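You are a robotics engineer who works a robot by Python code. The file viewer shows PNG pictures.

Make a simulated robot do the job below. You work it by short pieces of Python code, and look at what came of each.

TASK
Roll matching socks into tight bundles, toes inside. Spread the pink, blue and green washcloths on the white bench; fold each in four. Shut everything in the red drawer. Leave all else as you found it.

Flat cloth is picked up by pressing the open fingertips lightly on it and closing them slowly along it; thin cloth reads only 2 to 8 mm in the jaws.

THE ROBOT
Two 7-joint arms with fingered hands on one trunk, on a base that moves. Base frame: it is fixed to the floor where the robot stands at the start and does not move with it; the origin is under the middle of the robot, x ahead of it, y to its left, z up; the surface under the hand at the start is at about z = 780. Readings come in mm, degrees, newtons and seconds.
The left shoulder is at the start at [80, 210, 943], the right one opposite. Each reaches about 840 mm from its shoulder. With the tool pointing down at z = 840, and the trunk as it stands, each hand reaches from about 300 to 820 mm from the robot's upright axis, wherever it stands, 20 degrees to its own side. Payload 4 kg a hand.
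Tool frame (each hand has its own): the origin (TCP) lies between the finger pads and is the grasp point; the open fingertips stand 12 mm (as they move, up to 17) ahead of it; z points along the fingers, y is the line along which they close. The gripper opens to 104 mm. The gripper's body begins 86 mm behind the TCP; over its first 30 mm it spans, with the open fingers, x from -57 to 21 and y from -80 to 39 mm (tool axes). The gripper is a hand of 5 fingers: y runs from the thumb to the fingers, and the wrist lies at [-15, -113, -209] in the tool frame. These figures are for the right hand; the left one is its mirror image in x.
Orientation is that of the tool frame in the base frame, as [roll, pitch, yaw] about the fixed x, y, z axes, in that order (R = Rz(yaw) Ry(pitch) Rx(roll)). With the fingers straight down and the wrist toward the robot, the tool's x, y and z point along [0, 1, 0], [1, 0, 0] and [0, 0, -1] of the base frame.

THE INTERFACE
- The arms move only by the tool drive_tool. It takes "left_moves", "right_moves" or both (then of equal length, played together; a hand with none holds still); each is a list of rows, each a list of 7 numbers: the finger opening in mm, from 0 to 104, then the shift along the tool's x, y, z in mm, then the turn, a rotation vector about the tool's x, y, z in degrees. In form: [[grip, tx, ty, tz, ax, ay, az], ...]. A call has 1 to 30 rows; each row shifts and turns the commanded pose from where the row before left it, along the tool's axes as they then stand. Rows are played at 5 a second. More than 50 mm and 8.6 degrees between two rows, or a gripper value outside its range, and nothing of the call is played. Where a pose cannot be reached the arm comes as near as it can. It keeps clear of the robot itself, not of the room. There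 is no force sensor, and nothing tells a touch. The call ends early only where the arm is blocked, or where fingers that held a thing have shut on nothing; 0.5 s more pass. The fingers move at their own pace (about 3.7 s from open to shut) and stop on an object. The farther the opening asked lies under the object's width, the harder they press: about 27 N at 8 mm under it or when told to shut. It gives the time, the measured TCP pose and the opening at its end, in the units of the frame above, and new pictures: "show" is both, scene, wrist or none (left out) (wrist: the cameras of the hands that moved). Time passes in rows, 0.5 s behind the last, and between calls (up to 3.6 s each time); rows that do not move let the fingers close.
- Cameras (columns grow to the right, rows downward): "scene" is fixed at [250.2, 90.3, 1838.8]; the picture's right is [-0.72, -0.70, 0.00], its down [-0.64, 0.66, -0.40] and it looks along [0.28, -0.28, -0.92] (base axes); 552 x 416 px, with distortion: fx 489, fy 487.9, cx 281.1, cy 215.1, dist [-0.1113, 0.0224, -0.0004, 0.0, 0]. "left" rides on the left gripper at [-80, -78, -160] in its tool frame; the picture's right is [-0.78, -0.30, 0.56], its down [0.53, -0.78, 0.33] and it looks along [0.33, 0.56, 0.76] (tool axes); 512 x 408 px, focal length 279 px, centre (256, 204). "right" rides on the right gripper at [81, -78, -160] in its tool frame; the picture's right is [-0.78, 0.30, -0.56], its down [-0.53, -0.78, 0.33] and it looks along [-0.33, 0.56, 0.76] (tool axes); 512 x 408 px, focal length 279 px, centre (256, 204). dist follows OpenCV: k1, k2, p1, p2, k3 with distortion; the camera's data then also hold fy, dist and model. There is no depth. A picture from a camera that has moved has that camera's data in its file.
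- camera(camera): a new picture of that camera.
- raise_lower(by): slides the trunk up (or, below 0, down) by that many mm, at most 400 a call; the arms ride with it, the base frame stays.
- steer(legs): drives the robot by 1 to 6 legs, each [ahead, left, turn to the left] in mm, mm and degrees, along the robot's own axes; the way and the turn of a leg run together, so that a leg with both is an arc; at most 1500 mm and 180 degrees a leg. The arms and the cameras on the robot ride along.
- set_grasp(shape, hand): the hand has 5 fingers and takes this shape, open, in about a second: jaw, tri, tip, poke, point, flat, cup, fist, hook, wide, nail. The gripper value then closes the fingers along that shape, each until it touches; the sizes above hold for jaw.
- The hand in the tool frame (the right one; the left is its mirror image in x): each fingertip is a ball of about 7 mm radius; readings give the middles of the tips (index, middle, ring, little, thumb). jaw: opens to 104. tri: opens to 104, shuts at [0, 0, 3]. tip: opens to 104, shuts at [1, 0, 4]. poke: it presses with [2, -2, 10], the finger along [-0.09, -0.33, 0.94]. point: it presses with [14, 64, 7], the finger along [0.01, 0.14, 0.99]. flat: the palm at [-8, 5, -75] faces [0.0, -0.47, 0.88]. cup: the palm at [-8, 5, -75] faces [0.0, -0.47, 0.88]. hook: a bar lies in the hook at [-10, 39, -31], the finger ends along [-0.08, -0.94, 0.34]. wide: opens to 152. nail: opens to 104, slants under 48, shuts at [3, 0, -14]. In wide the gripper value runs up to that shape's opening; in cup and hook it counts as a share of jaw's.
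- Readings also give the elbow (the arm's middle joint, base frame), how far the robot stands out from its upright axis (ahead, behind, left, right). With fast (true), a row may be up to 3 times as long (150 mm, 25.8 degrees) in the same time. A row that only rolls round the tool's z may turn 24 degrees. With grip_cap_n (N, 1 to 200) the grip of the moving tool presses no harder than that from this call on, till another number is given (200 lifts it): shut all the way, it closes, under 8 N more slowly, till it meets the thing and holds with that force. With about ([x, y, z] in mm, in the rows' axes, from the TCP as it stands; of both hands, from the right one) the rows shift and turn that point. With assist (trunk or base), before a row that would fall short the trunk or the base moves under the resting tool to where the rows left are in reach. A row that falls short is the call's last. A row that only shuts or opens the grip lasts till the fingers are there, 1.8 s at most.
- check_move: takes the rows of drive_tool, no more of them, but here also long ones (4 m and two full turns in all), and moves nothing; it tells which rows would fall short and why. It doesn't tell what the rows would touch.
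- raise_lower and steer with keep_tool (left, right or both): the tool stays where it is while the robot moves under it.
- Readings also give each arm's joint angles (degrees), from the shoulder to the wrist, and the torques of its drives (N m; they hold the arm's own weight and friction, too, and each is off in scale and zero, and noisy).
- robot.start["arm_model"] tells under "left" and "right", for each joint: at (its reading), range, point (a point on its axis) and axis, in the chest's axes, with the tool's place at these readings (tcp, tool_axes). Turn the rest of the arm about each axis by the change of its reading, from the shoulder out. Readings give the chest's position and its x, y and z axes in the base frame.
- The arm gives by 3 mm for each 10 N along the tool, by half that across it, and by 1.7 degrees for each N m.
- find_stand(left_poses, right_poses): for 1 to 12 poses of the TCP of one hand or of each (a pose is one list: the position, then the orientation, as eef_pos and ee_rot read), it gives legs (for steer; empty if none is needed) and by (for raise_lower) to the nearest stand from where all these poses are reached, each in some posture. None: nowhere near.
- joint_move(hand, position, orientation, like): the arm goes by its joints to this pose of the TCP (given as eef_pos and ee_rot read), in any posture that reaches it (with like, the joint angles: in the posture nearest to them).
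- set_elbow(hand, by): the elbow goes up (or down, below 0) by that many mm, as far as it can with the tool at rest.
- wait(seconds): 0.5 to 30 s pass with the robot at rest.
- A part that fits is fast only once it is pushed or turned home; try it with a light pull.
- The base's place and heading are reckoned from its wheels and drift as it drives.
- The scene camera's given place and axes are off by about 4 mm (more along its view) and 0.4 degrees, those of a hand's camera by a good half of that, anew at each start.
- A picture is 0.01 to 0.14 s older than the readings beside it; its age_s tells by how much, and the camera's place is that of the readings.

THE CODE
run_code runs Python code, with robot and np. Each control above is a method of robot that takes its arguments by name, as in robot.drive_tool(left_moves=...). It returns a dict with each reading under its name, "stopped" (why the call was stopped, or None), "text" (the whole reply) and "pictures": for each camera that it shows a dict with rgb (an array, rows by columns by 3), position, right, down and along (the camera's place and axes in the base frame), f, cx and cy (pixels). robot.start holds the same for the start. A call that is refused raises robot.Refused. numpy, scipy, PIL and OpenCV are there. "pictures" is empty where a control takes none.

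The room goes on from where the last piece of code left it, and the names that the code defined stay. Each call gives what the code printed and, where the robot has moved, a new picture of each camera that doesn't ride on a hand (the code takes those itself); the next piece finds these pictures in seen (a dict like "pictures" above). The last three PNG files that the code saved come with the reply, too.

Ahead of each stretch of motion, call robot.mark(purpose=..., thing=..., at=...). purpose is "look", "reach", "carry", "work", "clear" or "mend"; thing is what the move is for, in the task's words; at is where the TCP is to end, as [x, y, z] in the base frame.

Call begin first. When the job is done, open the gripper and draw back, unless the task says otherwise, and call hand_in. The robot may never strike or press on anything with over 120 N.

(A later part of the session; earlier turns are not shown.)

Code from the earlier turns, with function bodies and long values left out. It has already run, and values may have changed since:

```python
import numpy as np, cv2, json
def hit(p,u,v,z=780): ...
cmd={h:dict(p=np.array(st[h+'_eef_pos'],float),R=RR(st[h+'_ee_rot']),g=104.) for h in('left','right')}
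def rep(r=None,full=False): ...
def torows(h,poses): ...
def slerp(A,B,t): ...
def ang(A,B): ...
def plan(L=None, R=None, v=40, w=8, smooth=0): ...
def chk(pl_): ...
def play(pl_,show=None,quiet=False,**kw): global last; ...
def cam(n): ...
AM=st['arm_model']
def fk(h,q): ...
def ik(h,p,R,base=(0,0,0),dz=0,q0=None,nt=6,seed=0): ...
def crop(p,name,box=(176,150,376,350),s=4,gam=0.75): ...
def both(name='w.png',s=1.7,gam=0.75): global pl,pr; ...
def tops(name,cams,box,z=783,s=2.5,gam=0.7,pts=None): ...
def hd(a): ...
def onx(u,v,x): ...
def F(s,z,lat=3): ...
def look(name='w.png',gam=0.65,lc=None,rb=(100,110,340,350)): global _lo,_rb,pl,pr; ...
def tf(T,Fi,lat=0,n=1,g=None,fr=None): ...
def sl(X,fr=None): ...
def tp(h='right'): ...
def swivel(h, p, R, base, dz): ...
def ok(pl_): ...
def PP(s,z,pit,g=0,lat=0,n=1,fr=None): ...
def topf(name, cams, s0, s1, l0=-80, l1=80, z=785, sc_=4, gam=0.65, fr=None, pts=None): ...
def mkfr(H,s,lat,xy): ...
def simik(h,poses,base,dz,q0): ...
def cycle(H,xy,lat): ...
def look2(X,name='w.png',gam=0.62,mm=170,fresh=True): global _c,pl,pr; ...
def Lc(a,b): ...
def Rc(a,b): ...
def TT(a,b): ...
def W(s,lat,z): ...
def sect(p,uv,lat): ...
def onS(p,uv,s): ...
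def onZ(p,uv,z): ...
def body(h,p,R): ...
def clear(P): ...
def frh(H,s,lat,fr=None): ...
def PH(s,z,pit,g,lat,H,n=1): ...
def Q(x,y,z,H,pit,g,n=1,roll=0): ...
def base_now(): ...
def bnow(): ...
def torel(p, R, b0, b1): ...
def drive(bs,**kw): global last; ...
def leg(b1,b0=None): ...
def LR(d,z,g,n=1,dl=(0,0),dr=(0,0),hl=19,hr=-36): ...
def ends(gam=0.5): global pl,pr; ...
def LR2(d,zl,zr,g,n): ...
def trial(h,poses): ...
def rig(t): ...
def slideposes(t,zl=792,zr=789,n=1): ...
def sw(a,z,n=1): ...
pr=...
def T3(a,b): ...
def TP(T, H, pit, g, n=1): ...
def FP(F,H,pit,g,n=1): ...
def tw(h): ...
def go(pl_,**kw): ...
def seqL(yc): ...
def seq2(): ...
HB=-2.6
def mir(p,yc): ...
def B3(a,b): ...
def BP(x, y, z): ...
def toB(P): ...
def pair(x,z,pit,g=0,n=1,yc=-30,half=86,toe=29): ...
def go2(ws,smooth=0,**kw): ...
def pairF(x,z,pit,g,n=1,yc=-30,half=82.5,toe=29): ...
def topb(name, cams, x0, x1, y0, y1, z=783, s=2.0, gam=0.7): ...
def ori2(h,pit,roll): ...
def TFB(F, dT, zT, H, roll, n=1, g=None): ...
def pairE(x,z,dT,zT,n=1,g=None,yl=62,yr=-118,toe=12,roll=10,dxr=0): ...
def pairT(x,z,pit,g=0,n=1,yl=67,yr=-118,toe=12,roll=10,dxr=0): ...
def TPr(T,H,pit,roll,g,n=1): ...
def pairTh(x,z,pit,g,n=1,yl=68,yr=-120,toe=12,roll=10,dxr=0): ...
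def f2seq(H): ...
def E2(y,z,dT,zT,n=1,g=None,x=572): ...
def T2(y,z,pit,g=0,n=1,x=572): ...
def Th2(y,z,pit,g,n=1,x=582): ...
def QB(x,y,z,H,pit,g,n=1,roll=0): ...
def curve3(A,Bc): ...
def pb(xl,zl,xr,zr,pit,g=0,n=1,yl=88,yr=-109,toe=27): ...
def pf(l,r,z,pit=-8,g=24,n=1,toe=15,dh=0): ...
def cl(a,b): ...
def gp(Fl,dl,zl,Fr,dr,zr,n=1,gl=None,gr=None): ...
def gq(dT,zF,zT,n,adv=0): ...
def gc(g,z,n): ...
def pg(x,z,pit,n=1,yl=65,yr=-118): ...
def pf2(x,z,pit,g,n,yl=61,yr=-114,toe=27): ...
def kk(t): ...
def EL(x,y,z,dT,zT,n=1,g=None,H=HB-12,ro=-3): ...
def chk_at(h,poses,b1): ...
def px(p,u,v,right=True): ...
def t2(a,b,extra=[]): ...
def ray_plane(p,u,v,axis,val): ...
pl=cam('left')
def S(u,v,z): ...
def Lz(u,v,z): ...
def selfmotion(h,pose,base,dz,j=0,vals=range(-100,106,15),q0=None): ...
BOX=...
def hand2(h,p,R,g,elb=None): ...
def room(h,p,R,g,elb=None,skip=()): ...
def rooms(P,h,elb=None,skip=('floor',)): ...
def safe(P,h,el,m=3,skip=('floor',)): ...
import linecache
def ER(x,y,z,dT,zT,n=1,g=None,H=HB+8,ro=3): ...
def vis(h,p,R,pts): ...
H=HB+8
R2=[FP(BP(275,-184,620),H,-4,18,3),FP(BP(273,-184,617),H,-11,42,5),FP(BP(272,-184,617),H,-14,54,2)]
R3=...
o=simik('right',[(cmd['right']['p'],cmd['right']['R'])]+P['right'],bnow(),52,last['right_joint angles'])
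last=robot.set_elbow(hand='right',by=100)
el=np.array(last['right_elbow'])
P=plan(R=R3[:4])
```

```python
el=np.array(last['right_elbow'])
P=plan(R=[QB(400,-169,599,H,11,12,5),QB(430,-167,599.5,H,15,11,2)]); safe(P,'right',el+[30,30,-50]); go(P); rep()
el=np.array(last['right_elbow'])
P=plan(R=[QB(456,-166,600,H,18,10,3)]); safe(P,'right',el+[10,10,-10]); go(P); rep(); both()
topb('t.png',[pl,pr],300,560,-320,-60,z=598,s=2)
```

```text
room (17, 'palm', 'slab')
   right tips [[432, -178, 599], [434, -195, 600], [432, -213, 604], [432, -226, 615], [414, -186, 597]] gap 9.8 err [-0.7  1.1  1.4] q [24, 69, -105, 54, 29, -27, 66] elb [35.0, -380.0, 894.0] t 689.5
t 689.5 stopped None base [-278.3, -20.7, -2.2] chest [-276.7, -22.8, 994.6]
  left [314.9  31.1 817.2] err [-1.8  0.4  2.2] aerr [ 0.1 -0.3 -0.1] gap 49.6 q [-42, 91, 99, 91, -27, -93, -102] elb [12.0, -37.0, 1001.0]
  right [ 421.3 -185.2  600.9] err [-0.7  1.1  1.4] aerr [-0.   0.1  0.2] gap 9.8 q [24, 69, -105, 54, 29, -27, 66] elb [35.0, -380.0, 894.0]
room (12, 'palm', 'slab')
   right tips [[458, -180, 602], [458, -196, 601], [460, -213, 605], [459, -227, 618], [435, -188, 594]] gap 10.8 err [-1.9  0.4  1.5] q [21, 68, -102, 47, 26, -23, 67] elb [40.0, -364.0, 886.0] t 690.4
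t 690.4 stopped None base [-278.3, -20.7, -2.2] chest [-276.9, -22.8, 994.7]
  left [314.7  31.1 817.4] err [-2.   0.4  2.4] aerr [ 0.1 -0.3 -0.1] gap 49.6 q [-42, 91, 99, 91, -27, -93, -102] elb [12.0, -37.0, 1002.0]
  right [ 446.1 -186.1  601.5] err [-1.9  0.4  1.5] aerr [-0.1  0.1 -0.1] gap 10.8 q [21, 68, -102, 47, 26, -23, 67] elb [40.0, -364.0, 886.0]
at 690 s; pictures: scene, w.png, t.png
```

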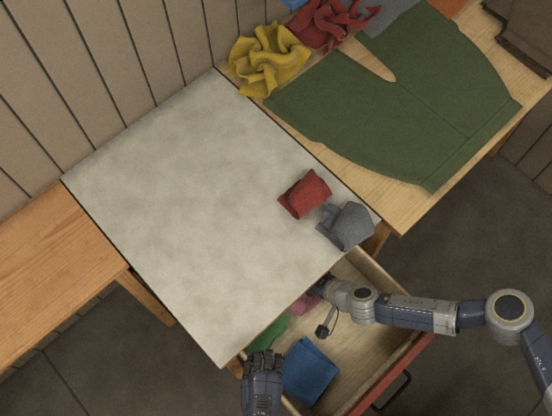

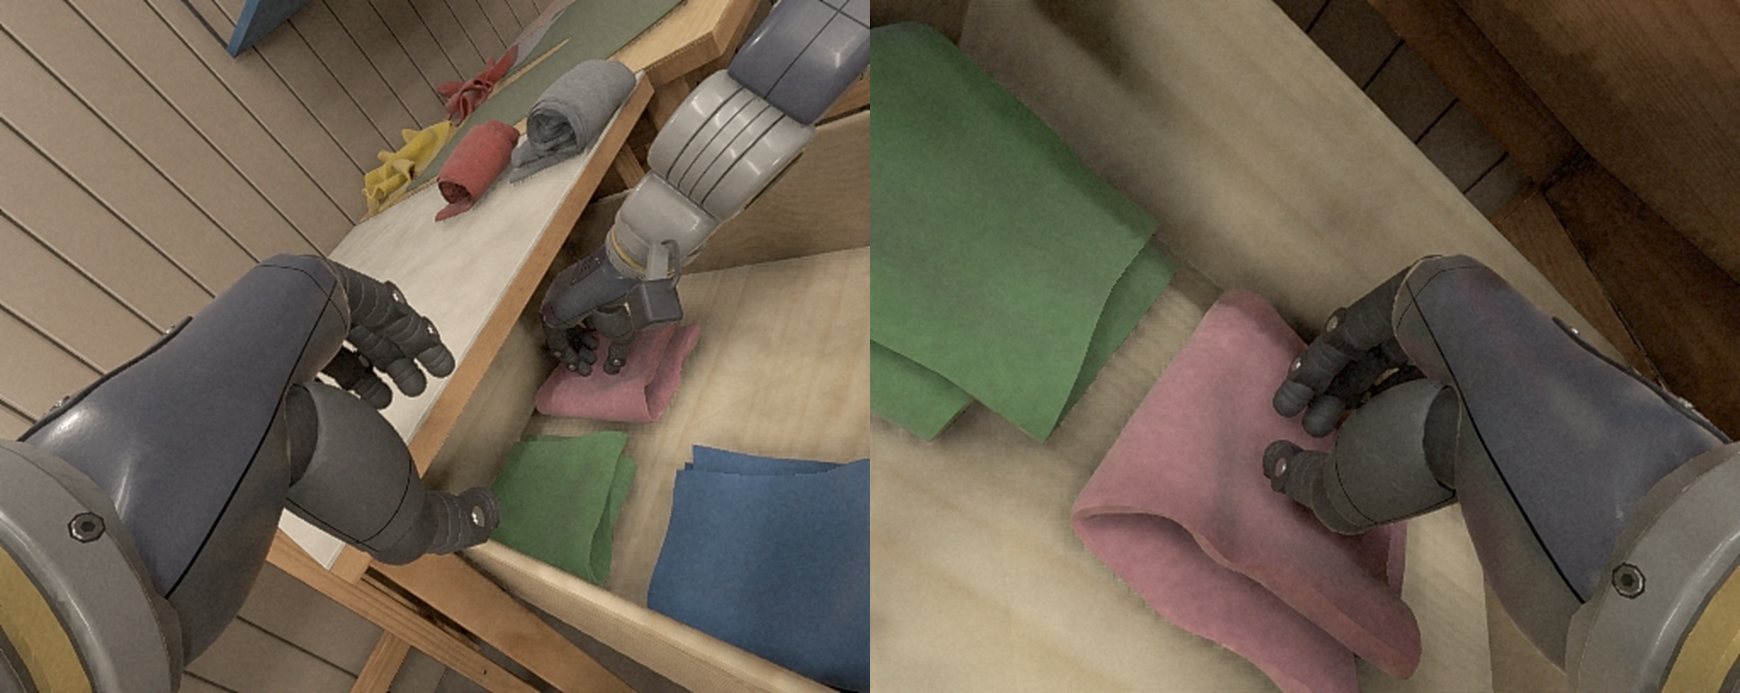

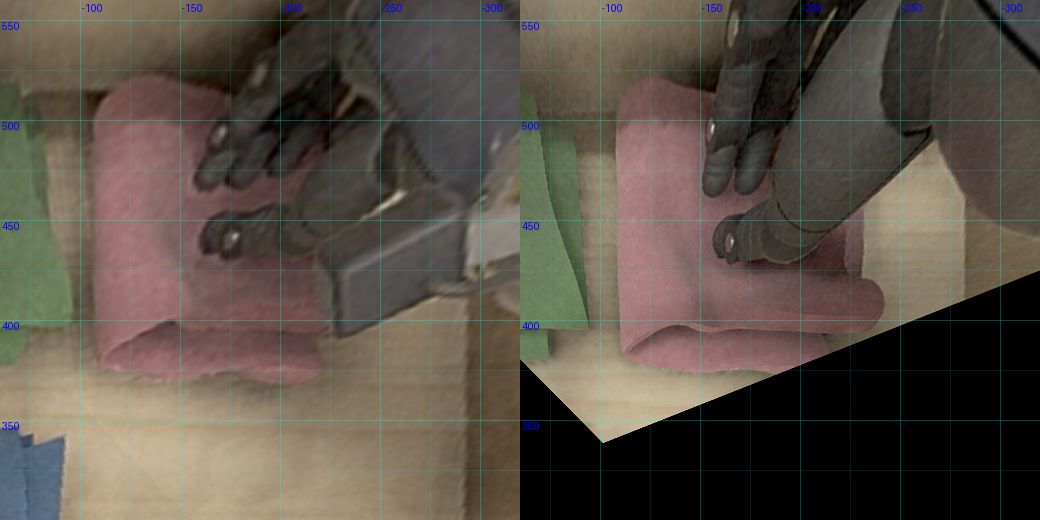

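```python
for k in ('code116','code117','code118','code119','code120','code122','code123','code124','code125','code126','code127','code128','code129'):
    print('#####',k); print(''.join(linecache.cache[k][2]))
crop(pl,None,(240,20,400,140),9,0.7).save('g.png')
```

```text
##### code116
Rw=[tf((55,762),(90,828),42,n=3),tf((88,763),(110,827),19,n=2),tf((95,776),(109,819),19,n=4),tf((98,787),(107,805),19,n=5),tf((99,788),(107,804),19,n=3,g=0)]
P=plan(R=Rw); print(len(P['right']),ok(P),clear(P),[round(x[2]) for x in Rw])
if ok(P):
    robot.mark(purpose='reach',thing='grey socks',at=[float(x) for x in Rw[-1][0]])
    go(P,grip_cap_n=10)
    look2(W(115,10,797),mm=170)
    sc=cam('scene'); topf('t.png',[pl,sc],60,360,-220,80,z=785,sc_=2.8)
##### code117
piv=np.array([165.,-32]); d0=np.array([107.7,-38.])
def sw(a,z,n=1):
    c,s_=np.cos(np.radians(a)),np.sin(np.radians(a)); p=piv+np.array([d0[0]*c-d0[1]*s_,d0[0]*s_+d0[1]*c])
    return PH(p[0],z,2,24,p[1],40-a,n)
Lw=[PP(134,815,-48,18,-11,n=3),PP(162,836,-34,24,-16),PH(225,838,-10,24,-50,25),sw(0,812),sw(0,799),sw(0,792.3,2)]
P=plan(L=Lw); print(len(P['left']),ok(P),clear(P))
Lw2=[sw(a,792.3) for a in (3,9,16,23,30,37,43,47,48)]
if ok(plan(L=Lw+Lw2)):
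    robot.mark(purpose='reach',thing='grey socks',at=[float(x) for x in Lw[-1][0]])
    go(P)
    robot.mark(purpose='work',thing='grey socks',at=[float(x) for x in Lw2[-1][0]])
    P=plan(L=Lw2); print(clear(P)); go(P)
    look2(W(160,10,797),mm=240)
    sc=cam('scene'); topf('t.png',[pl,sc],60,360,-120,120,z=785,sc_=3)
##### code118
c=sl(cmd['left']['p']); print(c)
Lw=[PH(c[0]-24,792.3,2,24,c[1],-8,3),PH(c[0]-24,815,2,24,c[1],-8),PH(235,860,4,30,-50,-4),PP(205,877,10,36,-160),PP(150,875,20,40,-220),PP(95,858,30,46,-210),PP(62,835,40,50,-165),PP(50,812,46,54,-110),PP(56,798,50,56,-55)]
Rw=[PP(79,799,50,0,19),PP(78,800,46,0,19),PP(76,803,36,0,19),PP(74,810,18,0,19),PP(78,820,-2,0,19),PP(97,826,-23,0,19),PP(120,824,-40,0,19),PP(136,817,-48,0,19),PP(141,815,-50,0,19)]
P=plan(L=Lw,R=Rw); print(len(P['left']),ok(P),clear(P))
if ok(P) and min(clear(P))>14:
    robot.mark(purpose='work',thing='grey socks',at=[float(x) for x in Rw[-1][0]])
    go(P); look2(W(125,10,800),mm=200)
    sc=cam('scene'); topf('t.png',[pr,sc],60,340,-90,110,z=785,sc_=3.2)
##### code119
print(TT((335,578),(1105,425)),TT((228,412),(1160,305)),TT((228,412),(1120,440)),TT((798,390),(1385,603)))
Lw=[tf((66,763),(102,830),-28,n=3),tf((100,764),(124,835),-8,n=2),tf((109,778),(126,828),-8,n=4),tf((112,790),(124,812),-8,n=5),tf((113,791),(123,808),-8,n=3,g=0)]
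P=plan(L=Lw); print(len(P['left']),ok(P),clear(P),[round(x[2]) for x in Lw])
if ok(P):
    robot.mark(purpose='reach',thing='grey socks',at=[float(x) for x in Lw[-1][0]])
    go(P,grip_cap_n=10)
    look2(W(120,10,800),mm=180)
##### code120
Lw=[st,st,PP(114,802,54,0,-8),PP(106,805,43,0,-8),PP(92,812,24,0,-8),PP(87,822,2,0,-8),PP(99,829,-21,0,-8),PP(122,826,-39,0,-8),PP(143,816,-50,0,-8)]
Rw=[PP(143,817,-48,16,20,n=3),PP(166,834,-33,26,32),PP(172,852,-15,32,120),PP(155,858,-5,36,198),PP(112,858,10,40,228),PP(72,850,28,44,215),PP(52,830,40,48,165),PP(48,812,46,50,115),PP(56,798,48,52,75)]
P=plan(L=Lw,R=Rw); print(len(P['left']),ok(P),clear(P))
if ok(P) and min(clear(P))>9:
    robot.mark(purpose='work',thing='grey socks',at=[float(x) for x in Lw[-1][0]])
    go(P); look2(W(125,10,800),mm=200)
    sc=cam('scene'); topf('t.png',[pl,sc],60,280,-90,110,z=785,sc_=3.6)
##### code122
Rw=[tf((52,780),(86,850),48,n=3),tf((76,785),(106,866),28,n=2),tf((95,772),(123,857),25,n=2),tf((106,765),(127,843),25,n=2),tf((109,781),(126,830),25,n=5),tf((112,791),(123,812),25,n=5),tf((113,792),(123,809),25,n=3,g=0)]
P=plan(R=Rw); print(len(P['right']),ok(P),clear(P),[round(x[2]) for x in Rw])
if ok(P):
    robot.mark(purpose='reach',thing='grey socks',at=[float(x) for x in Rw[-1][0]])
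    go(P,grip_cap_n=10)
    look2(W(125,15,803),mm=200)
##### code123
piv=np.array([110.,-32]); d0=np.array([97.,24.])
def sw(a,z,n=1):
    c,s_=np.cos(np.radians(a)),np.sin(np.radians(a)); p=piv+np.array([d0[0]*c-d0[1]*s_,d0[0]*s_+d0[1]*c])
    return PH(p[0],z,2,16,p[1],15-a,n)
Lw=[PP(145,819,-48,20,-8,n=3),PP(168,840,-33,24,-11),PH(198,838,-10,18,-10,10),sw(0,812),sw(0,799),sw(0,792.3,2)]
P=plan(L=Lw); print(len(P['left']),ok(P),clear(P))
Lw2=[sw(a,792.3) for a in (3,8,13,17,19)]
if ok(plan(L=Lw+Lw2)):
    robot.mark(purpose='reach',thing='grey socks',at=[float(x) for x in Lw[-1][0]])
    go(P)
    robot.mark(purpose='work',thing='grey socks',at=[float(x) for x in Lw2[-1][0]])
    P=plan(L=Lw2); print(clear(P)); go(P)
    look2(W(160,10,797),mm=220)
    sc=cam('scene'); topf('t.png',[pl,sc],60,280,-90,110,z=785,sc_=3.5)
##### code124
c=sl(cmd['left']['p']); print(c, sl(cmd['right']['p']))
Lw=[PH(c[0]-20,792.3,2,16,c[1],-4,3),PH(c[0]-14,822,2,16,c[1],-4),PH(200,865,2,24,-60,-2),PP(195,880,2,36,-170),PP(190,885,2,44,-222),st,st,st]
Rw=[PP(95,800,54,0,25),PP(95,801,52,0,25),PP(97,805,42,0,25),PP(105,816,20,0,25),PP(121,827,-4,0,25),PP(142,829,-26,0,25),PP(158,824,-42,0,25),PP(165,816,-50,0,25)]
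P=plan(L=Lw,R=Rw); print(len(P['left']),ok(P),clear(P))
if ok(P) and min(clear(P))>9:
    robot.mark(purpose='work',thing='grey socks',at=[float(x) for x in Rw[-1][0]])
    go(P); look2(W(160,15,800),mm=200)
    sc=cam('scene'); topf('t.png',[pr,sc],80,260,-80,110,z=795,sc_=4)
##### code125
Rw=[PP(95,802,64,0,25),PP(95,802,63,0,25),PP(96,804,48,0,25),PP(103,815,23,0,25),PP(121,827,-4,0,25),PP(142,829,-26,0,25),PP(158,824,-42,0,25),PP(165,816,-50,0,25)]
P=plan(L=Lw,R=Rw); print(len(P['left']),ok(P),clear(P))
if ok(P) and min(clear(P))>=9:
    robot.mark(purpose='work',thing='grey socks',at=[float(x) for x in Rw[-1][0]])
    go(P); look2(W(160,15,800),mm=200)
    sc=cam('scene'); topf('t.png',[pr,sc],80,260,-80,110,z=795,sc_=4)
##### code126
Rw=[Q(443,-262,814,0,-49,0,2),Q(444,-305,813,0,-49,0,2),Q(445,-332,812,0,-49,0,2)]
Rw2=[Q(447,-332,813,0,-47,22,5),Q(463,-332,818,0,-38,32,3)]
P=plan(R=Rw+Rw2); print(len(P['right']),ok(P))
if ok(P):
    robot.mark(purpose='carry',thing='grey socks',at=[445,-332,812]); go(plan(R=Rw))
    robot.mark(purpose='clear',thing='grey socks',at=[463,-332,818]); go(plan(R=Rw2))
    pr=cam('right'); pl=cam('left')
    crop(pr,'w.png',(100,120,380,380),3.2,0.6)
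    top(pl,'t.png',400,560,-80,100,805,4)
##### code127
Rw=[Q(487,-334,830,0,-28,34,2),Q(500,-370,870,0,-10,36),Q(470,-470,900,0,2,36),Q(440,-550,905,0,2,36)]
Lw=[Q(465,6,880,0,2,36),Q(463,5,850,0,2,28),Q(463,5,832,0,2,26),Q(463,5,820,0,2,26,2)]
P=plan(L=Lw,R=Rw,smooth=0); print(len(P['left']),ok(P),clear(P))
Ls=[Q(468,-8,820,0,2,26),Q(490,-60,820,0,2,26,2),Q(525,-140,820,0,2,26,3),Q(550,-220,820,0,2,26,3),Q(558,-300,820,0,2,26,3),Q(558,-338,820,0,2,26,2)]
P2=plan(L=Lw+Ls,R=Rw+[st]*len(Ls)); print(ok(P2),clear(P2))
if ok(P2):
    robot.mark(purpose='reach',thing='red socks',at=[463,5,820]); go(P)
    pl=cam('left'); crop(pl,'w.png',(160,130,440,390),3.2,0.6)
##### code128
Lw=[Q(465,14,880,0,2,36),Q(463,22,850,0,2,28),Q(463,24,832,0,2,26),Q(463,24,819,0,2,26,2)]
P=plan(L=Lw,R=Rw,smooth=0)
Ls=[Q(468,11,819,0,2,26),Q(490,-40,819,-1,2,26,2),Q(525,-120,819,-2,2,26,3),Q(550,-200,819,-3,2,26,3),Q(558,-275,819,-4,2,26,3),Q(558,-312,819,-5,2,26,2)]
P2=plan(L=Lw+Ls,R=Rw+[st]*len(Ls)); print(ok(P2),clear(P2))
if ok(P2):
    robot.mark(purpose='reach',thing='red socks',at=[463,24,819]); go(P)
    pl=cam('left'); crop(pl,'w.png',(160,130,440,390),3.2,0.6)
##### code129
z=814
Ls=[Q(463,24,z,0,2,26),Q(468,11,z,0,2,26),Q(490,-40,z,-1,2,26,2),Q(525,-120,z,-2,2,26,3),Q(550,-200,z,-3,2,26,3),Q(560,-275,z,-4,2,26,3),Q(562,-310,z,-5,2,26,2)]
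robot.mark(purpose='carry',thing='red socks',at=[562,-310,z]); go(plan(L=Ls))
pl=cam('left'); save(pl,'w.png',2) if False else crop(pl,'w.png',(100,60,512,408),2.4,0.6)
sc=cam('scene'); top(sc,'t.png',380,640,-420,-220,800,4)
at 690 s; pictures: g.png
```

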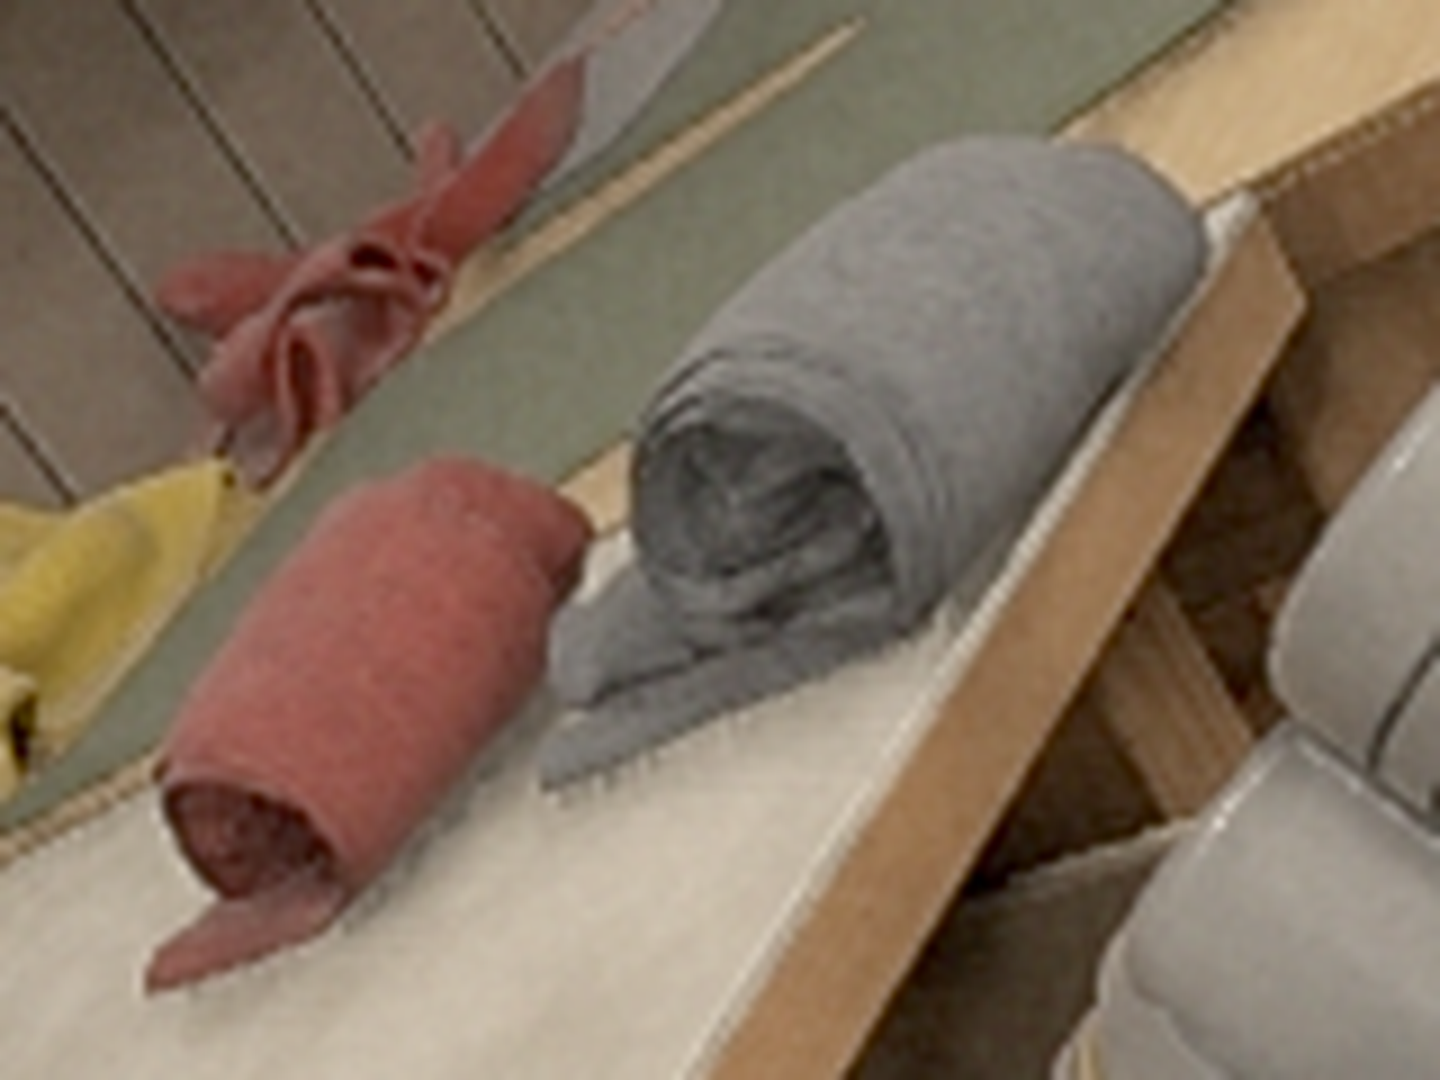

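```python
def hity(p,u,v,y):
    c=toB(p['position']); X=toB(hit(p,u,v,700 if c[2]>760 else 500)); d=X-c; return c+d*(y-c[1])/d[1]
f=lambda u,v:(240+u/9,20+v/9)
print('grey tail',np.round(toB(hit(pl,*f(543,785),783))),np.round(toB(hit(pl,*f(905,635),783))),np.round(toB(hit(pl,*f(550,640),800))))
print('red tail',np.round(toB(hit(pl,*f(148,990),783))),np.round(toB(hit(pl,*f(340,910),783))))
for y in(-250,-260):
    print(y,[np.round(hity(pl,*f(u,v),y))[[0,2]].tolist() for u,v in((760,338),(690,365),(632,490),(660,590),(870,385),(945,530),(920,625))])
for y in(-233,-245):
    print(y,[np.round(hity(pl,*f(u,v),y))[[0,2]].tolist() for u,v in((240,760),(165,770),(160,830),(215,890),(320,800),(355,860))])
# silhouettes of the bodies at mid length
for y in(-290,-330): print('grey sil',y,[np.round(hity(pl,*f(u,v),y))[[0,2]].tolist() for u,v in(((800,250),(1030,490)) if y==-290 else((910,170),(1130,370)))])
sc=cam('scene'); topb('t.png',[sc,pl],370,630,-390,-200,z=815,s=3.5)
```

```text
grey tail [ 493. -256.  783.] [ 408. -251.  783.] [ 490. -277.  800.]
red tail [ 607. -242.  783.] [ 540. -240.  783.]
-250 [[402.0, 835.0], [414.0, 837.0], [435.0, 825.0], [441.0, 808.0], [390.0, 821.0], [392.0, 796.0], [404.0, 784.0]]
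-260 [[409.0, 833.0], [421.0, 835.0], [443.0, 822.0], [449.0, 805.0], [397.0, 818.0], [399.0, 793.0], [411.0, 780.0]]
-233 [[528.0, 822.0], [547.0, 827.0], [559.0, 817.0], [557.0, 801.0], [517.0, 808.0], [520.0, 794.0]]
-245 [[541.0, 818.0], [561.0, 823.0], [573.0, 813.0], [572.0, 796.0], [530.0, 803.0], [533.0, 789.0]]
grey sil -290 [[416.0, 834.0], [402.0, 781.0]]
grey sil -330 [[418.0, 826.0], [401.0, 778.0]]
at 690 s; pictures: t.png
```

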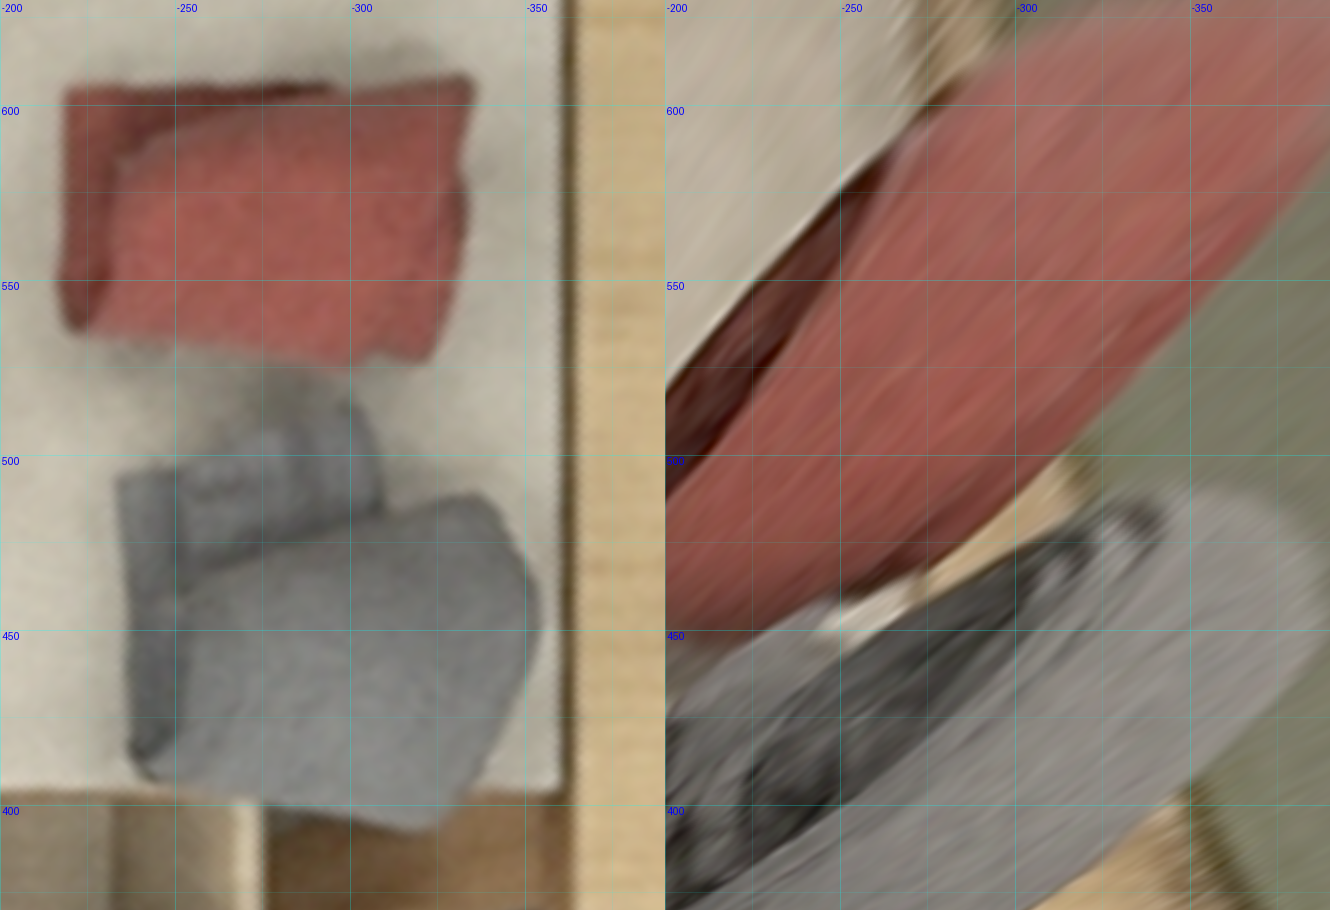

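```python
HG=HB+3
Ro=[QB(451,-166,612,H,19,10,2),QB(418,-169,624,H,19,18,2),QB(378,-178,648,H,17,30,2),QB(338,-200,698,H-1,15,46,2)]
Rg=[QB(312,-238,782,H-2,19,64,3),QB(330,-276,852,HG+1,28,82,3),QB(382,-290,868,HG,35,96,3),QB(404,-290,841,HG,35,98,2)]
P=plan(R=Ro+Rg,smooth=1)
BOX['grey']=((388,470),(-361,-250),(780,836))
print(rooms(P,'right',np.array([-10,-420,885]))); del BOX['grey']; print(ok(P),clear(P))
```

```text
[(8, 'palm', 'slab'), (5, 'palm', 'slab'), (8, 'palm', 'slab'), (6, 'palm', 'slab'), (1, 'palm', 'slab'), (5, 'palm', 'slab'), (2, 'knuck', 'slab'), (10, 'knuck', 'grey'), (10, 'fing', 'grey'), (13, 'fing', 'grey'), (18, 'fing', 'grey'), (21, 'fing', 'grey'), (15, 'tip', 'grey'), (25, 'tip', 'grey'), (36, 'tip', 'grey'), (44, 'tip', 'grey'), (44, 'thumb', 'grey'), (32, 'thumb', 'grey'), (21, 'thumb', 'grey')]
True [133, 131, 130, 132, 135, 142, 151, 160, 175, 191, 208, 222, 235, 243, 244, 241, 237, 232, 225]
at 690 s; pictures: scene
```

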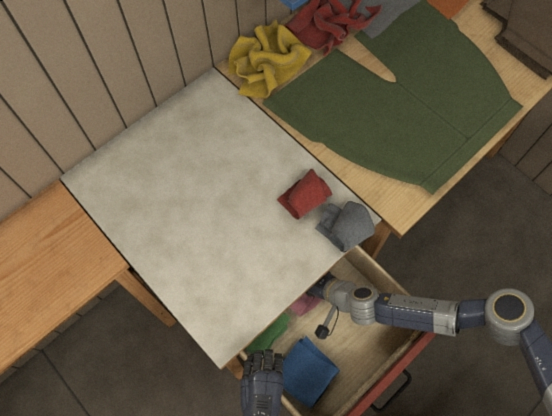

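```python
Ro=[QB(450,-166,612,H,20,10,2),QB(414,-168,625,H,21,16,2),QB(372,-174,638,H,17,26,2),QB(334,-190,672,H-1,14,40,2),QB(312,-216,730,H-2,16,54,2)]
Rg=[QB(308,-246,792,H-2,21,68,2),QB(330,-278,854,HG+1,28,84,3),QB(382,-290,868,HG,35,96,3),QB(404,-290,841,HG,35,98,2)]
P=plan(R=Ro+Rg,smooth=1)
BOX['grey']=((388,470),(-361,-250),(780,836))
r_=rooms(P,'right',np.array([-10,-420,885])); del BOX['grey']; print(r_,ok(P))
if min(r_)[0]>=8:
    robot.mark(purpose='reach',thing='grey socks',at=BP(424,-290,812).tolist())
    go(P); rep(); look2(BP(425,-290,812),mm=200,gam=0.7); both('g.png')
```

```text
[(9, 'palm', 'slab'), (8, 'palm', 'slab'), (13, 'palm', 'slab'), (8, 'palm', 'slab'), (9, 'palm', 'slab'), (15, 'palm', 'slab'), (17, 'knuck', 'slab'), (21, 'knuck', 'slab'), (25, 'fing', 'slab'), (21, 'fing', 'grey'), (24, 'fing', 'grey'), (24, 'fing', 'grey'), (23, 'tip', 'grey'), (18, 'tip', 'grey'), (27, 'tip', 'grey'), (37, 'tip', 'grey'), (45, 'tip', 'grey'), (44, 'thumb', 'grey'), (32, 'thumb', 'grey'), (21, 'thumb', 'grey')] True
   right tips [[437, -300, 871], [437, -318, 870], [436, -336, 873], [425, -350, 888], [344, -308, 808]] gap 97.3 err [-1.   0.4  1. ] q [56, 82, -92, 90, 22, -35, 66] elb [-70.0, -499.0, 958.0] t 694.9
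t 694.9 stopped None base [-278.3, -20.7, -2.2] chest [-276.7, -23.5, 996.2]
  left [314.9  30.7 817.9] err [-1.8  0.   2.9] aerr [ 0.1 -0.3 -0.2] gap 49.6 q [-41, 91, 99, 91, -27, -93, -102] elb [12.0, -37.0, 1003.0]
  right [ 389.4 -307.6  842. ] err [-1.   0.4  1. ] aerr [-0.   0.1  0.2] gap 97.3 q [56, 82, -92, 90, 22, -35, 66] elb [-70.0, -499.0, 958.0]
at 695 s; pictures: scene, w.png, g.png
```

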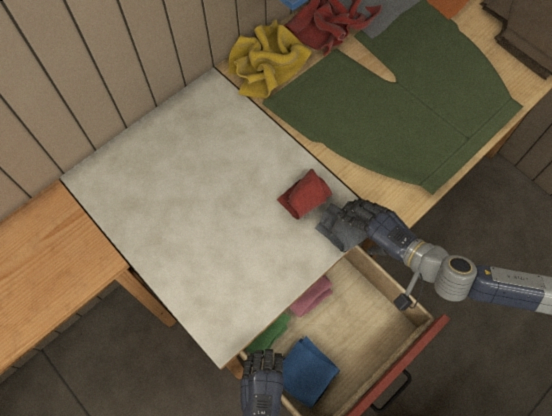

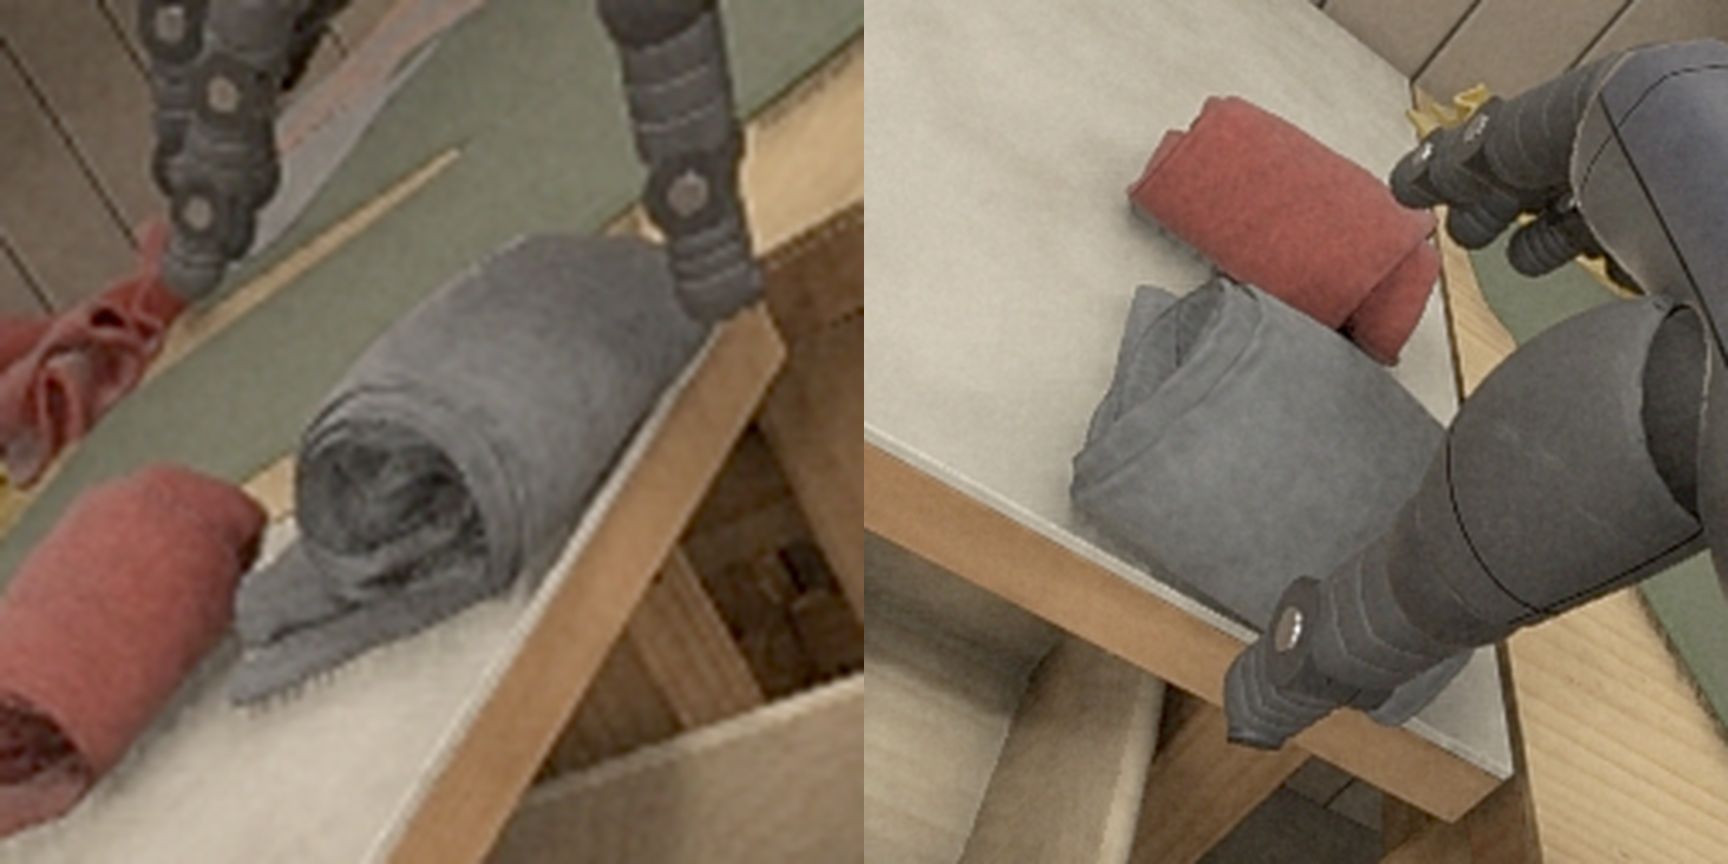

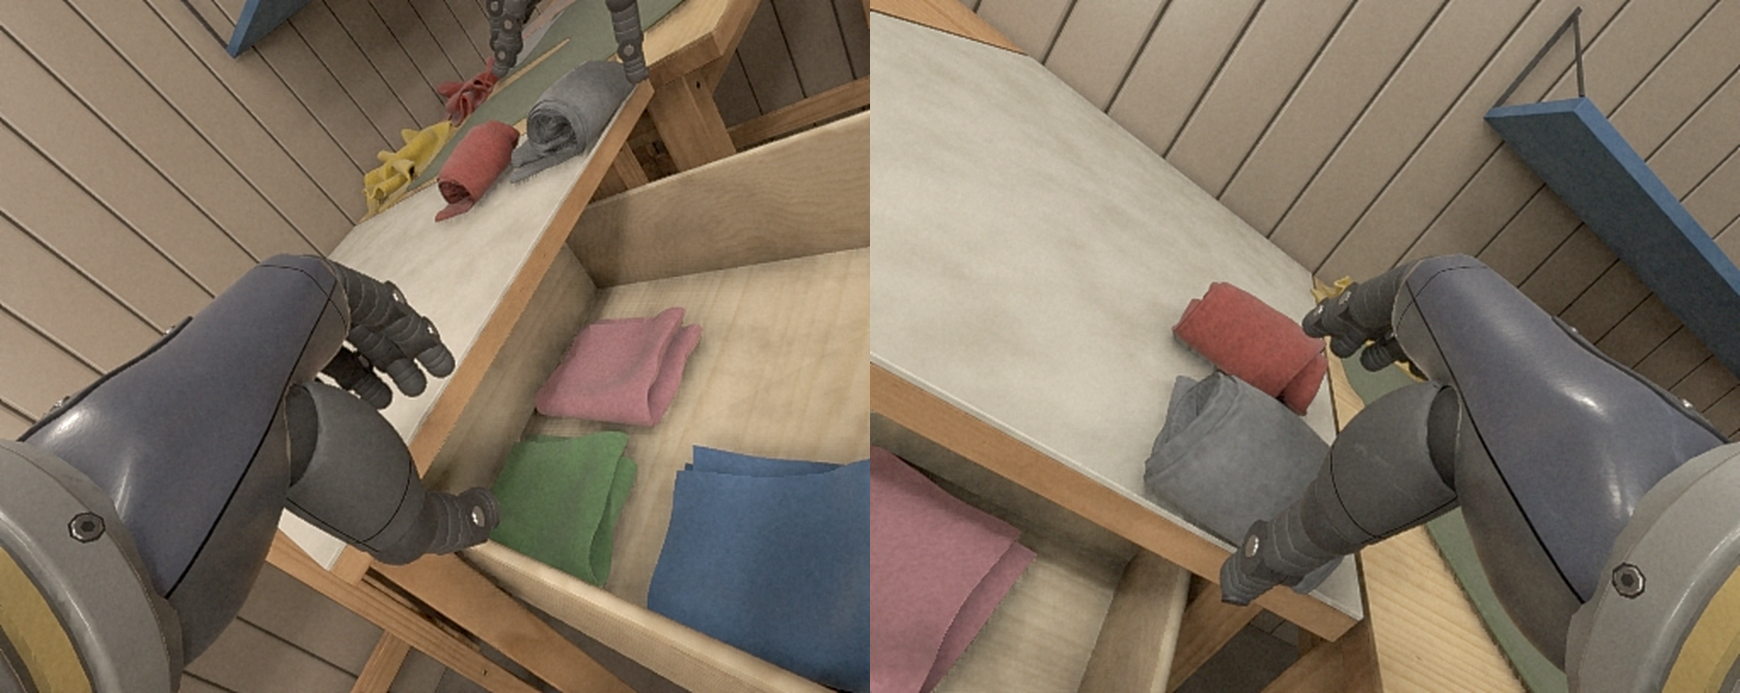

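```python
for a,b in(((232,697),(1137,287)),((520,575),(1073,490)),((310,425),(1222,281)),((400,385),(1255,315))):
    X,e=T3(a,b); print(np.round(toB(X)),e)
print('edge',np.round(toB(hit(pr,*Rc(1100,540),780))),np.round(toB(hit(pr,*Rc(1510,775),780))),np.round(toB(hit(pl,*Lc(520,630),780))))
print('rear foot',[np.round(toB(hit(pr,*Rc(*a),785))) for a in((1120,545),(1200,595),(1400,725))])
# ray through the top silhouette from the right camera, cut with vertical planes
for a in((1300,315),(1380,365),(1440,420)):
    print([np.round(toB(hit(pr,*Rc(*a),z))) for z in(845,838,830)])
print('red',[np.round(toB(hit(pr,*Rc(*a),z))) for a,z in(((1133,205),785),((1130,188),800),((1212,97),828),((1432,225),830),((1395,365),785),((1340,328),790))])
```

```text
[ 482. -246.  790.] 0.5
[ 402. -252.  786.] 1.5
[ 425. -253.  835.] 1.0
[ 410. -261.  835.] 5.5
edge [ 402. -263.  780.] [ 398. -378.  780.] [ 398. -239.  780.]
rear foot [array([ 398., -266.,  785.]), array([ 396., -286.,  785.]), array([ 390., -340.,  785.])]
[array([ 411., -267.,  845.]), array([ 425., -271.,  838.]), array([ 441., -276.,  830.])]
[array([ 412., -287.,  845.]), array([ 426., -293.,  838.]), array([ 442., -299.,  830.])]
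[array([ 406., -303.,  845.]), array([ 419., -310.,  838.]), array([ 435., -318.,  830.])]
red [array([ 531., -235.,  785.]), array([ 509., -230.,  800.]), array([ 539., -235.,  828.]), array([ 560., -326.,  830.]), array([ 540., -344.,  785.]), array([ 530., -315.,  790.])]
at 695 s; pictures: none, as the robot has not moved
```

```python
P=plan(R=[QB(417,-290,823,HG,35,94,2),QB(425,-290,811,HG,35,86,2),QB(425,-290,811,HG,35,34,10)])
safe(P,'right',np.array(last['right_elbow']),m=-1); go(P,grip_cap_n=8); rep(full=True); look2(BP(425,-290,812),mm=200,gam=0.7)
```

```text
room (0, 'thumb', 'slab')
   right tips [[437, -302, 825], [435, -319, 825], [432, -334, 827], [426, -350, 839], [380, -309, 787]] gap 51.4 err [-3.4  0.9 -0.6] q [53, 78, -93, 84, 18, -32, 66] elb [-57.0, -488.0, 936.0] t 700.0
t 700.0 stopped None base [-278.3, -20.7, -2.2] chest [-277.3, -23.5, 994.8]
  left [314.6  30.7 817.5] err [-2.1  0.   2.5] aerr [ 0.1 -0.3 -0.2] gap 49.6 q [-41, 91, 99, 91, -27, -93, -102] elb [12.0, -37.0, 1002.0]
    tips [[-5.7, 31.9, 4.0], [10.7, 31.4, 3.9], [28.2, 33.2, 0.4], [42.4, 35.7, -12.4], [0.1, -33.4, 2.6]] tau [-0.35, 13.58, -4.65, 0.06, 1.2, -0.22, -0.02]
  right [ 408.  -308.1  810.4] err [-3.4  0.9 -0.6] aerr [0.1 0.4 0.2] gap 51.4 q [53, 78, -93, 84, 18, -32, 66] elb [-57.0, -488.0, 936.0]
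    tips [[5.9, 32.1, 4.1], [-10.7, 30.3, 3.1], [-26.5, 28.5, -0.2], [-42.1, 30.9, -13.2], [-0.3, -35.9, 3.1]] tau [-0.51, 13.83, 9.76, 0.68, -1.44, 0.64, 0.11]
at 700 s; pictures: scene, w.png
```

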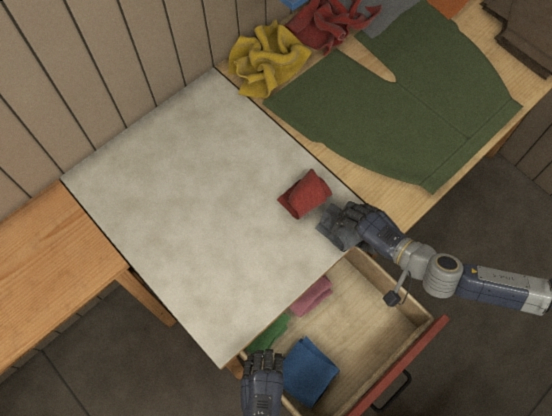

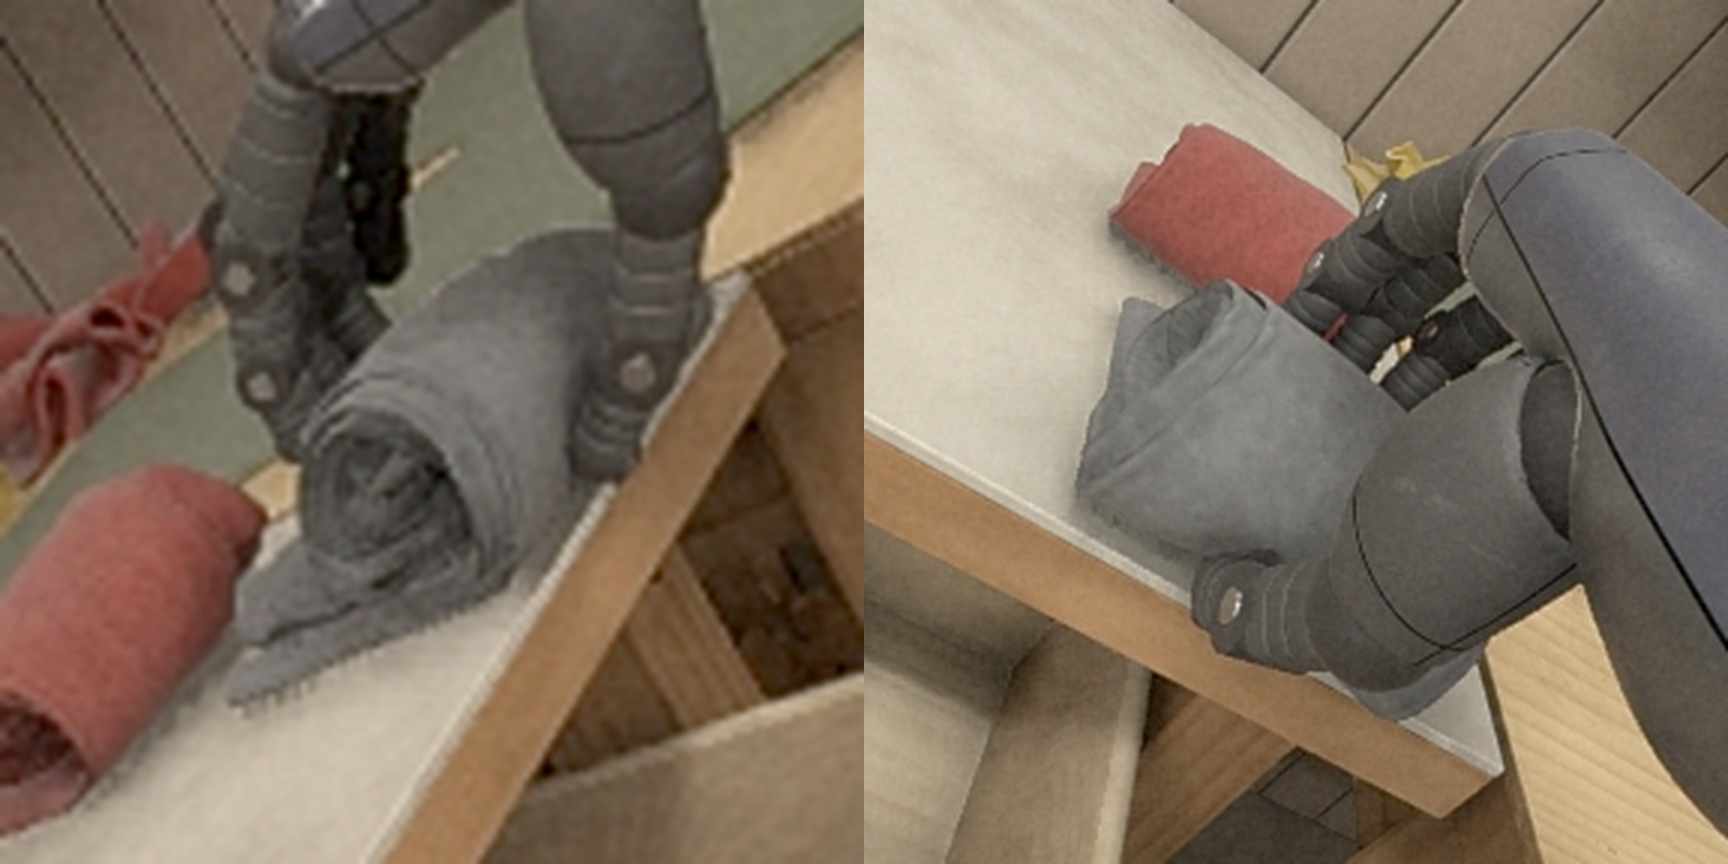

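```python
P=plan(R=[QB(424,-290,815,HG,34,30,2),QB(425,-290,815,HG,34,22,5)])
go(P,grip_cap_n=8); rep(full=True); look2(BP(425,-290,812),mm=200,gam=0.7)
```

```text
right tips [[428, -302, 824], [426, -318, 824], [424, -335, 824], [418, -351, 836], [399, -309, 807]] gap 24.8 err [-1.8  0.9  0.6] q [53, 80, -93, 84, 20, -32, 66] elb [-55.0, -489.0, 944.0] t 702.0
t 702.0 stopped None base [-278.3, -20.7, -2.2] chest [-276.7, -23.4, 994.7]
  left [314.8  30.8 817.3] err [-1.9  0.1  2.3] aerr [ 0.1 -0.3 -0.1] gap 49.6 q [-41, 91, 99, 91, -27, -93, -102] elb [12.0, -37.0, 1002.0]
    tips [[-5.7, 31.9, 4.0], [10.7, 31.4, 3.9], [28.2, 33.2, 0.4], [42.4, 35.7, -12.4], [0.1, -33.4, 2.6]] tau [-0.63, 13.51, -4.88, 0.22, 1.15, -0.27, -0.04]
  right [ 409.6 -308.1  815.6] err [-1.8  0.9  0.6] aerr [-0.2 -0.1  0.2] gap 24.8 q [53, 80, -93, 84, 20, -32, 66] elb [-55.0, -489.0, 944.0]
    tips [[5.6, 19.9, 3.3], [-10.4, 17.9, 2.4], [-27.2, 16.7, 0.8], [-42.8, 18.0, -12.6], [-0.6, -13.8, 0.6]] tau [0.17, 12.29, 7.42, 0.82, -0.84, 0.39, 0.06]
at 702 s; pictures: scene, w.png
```

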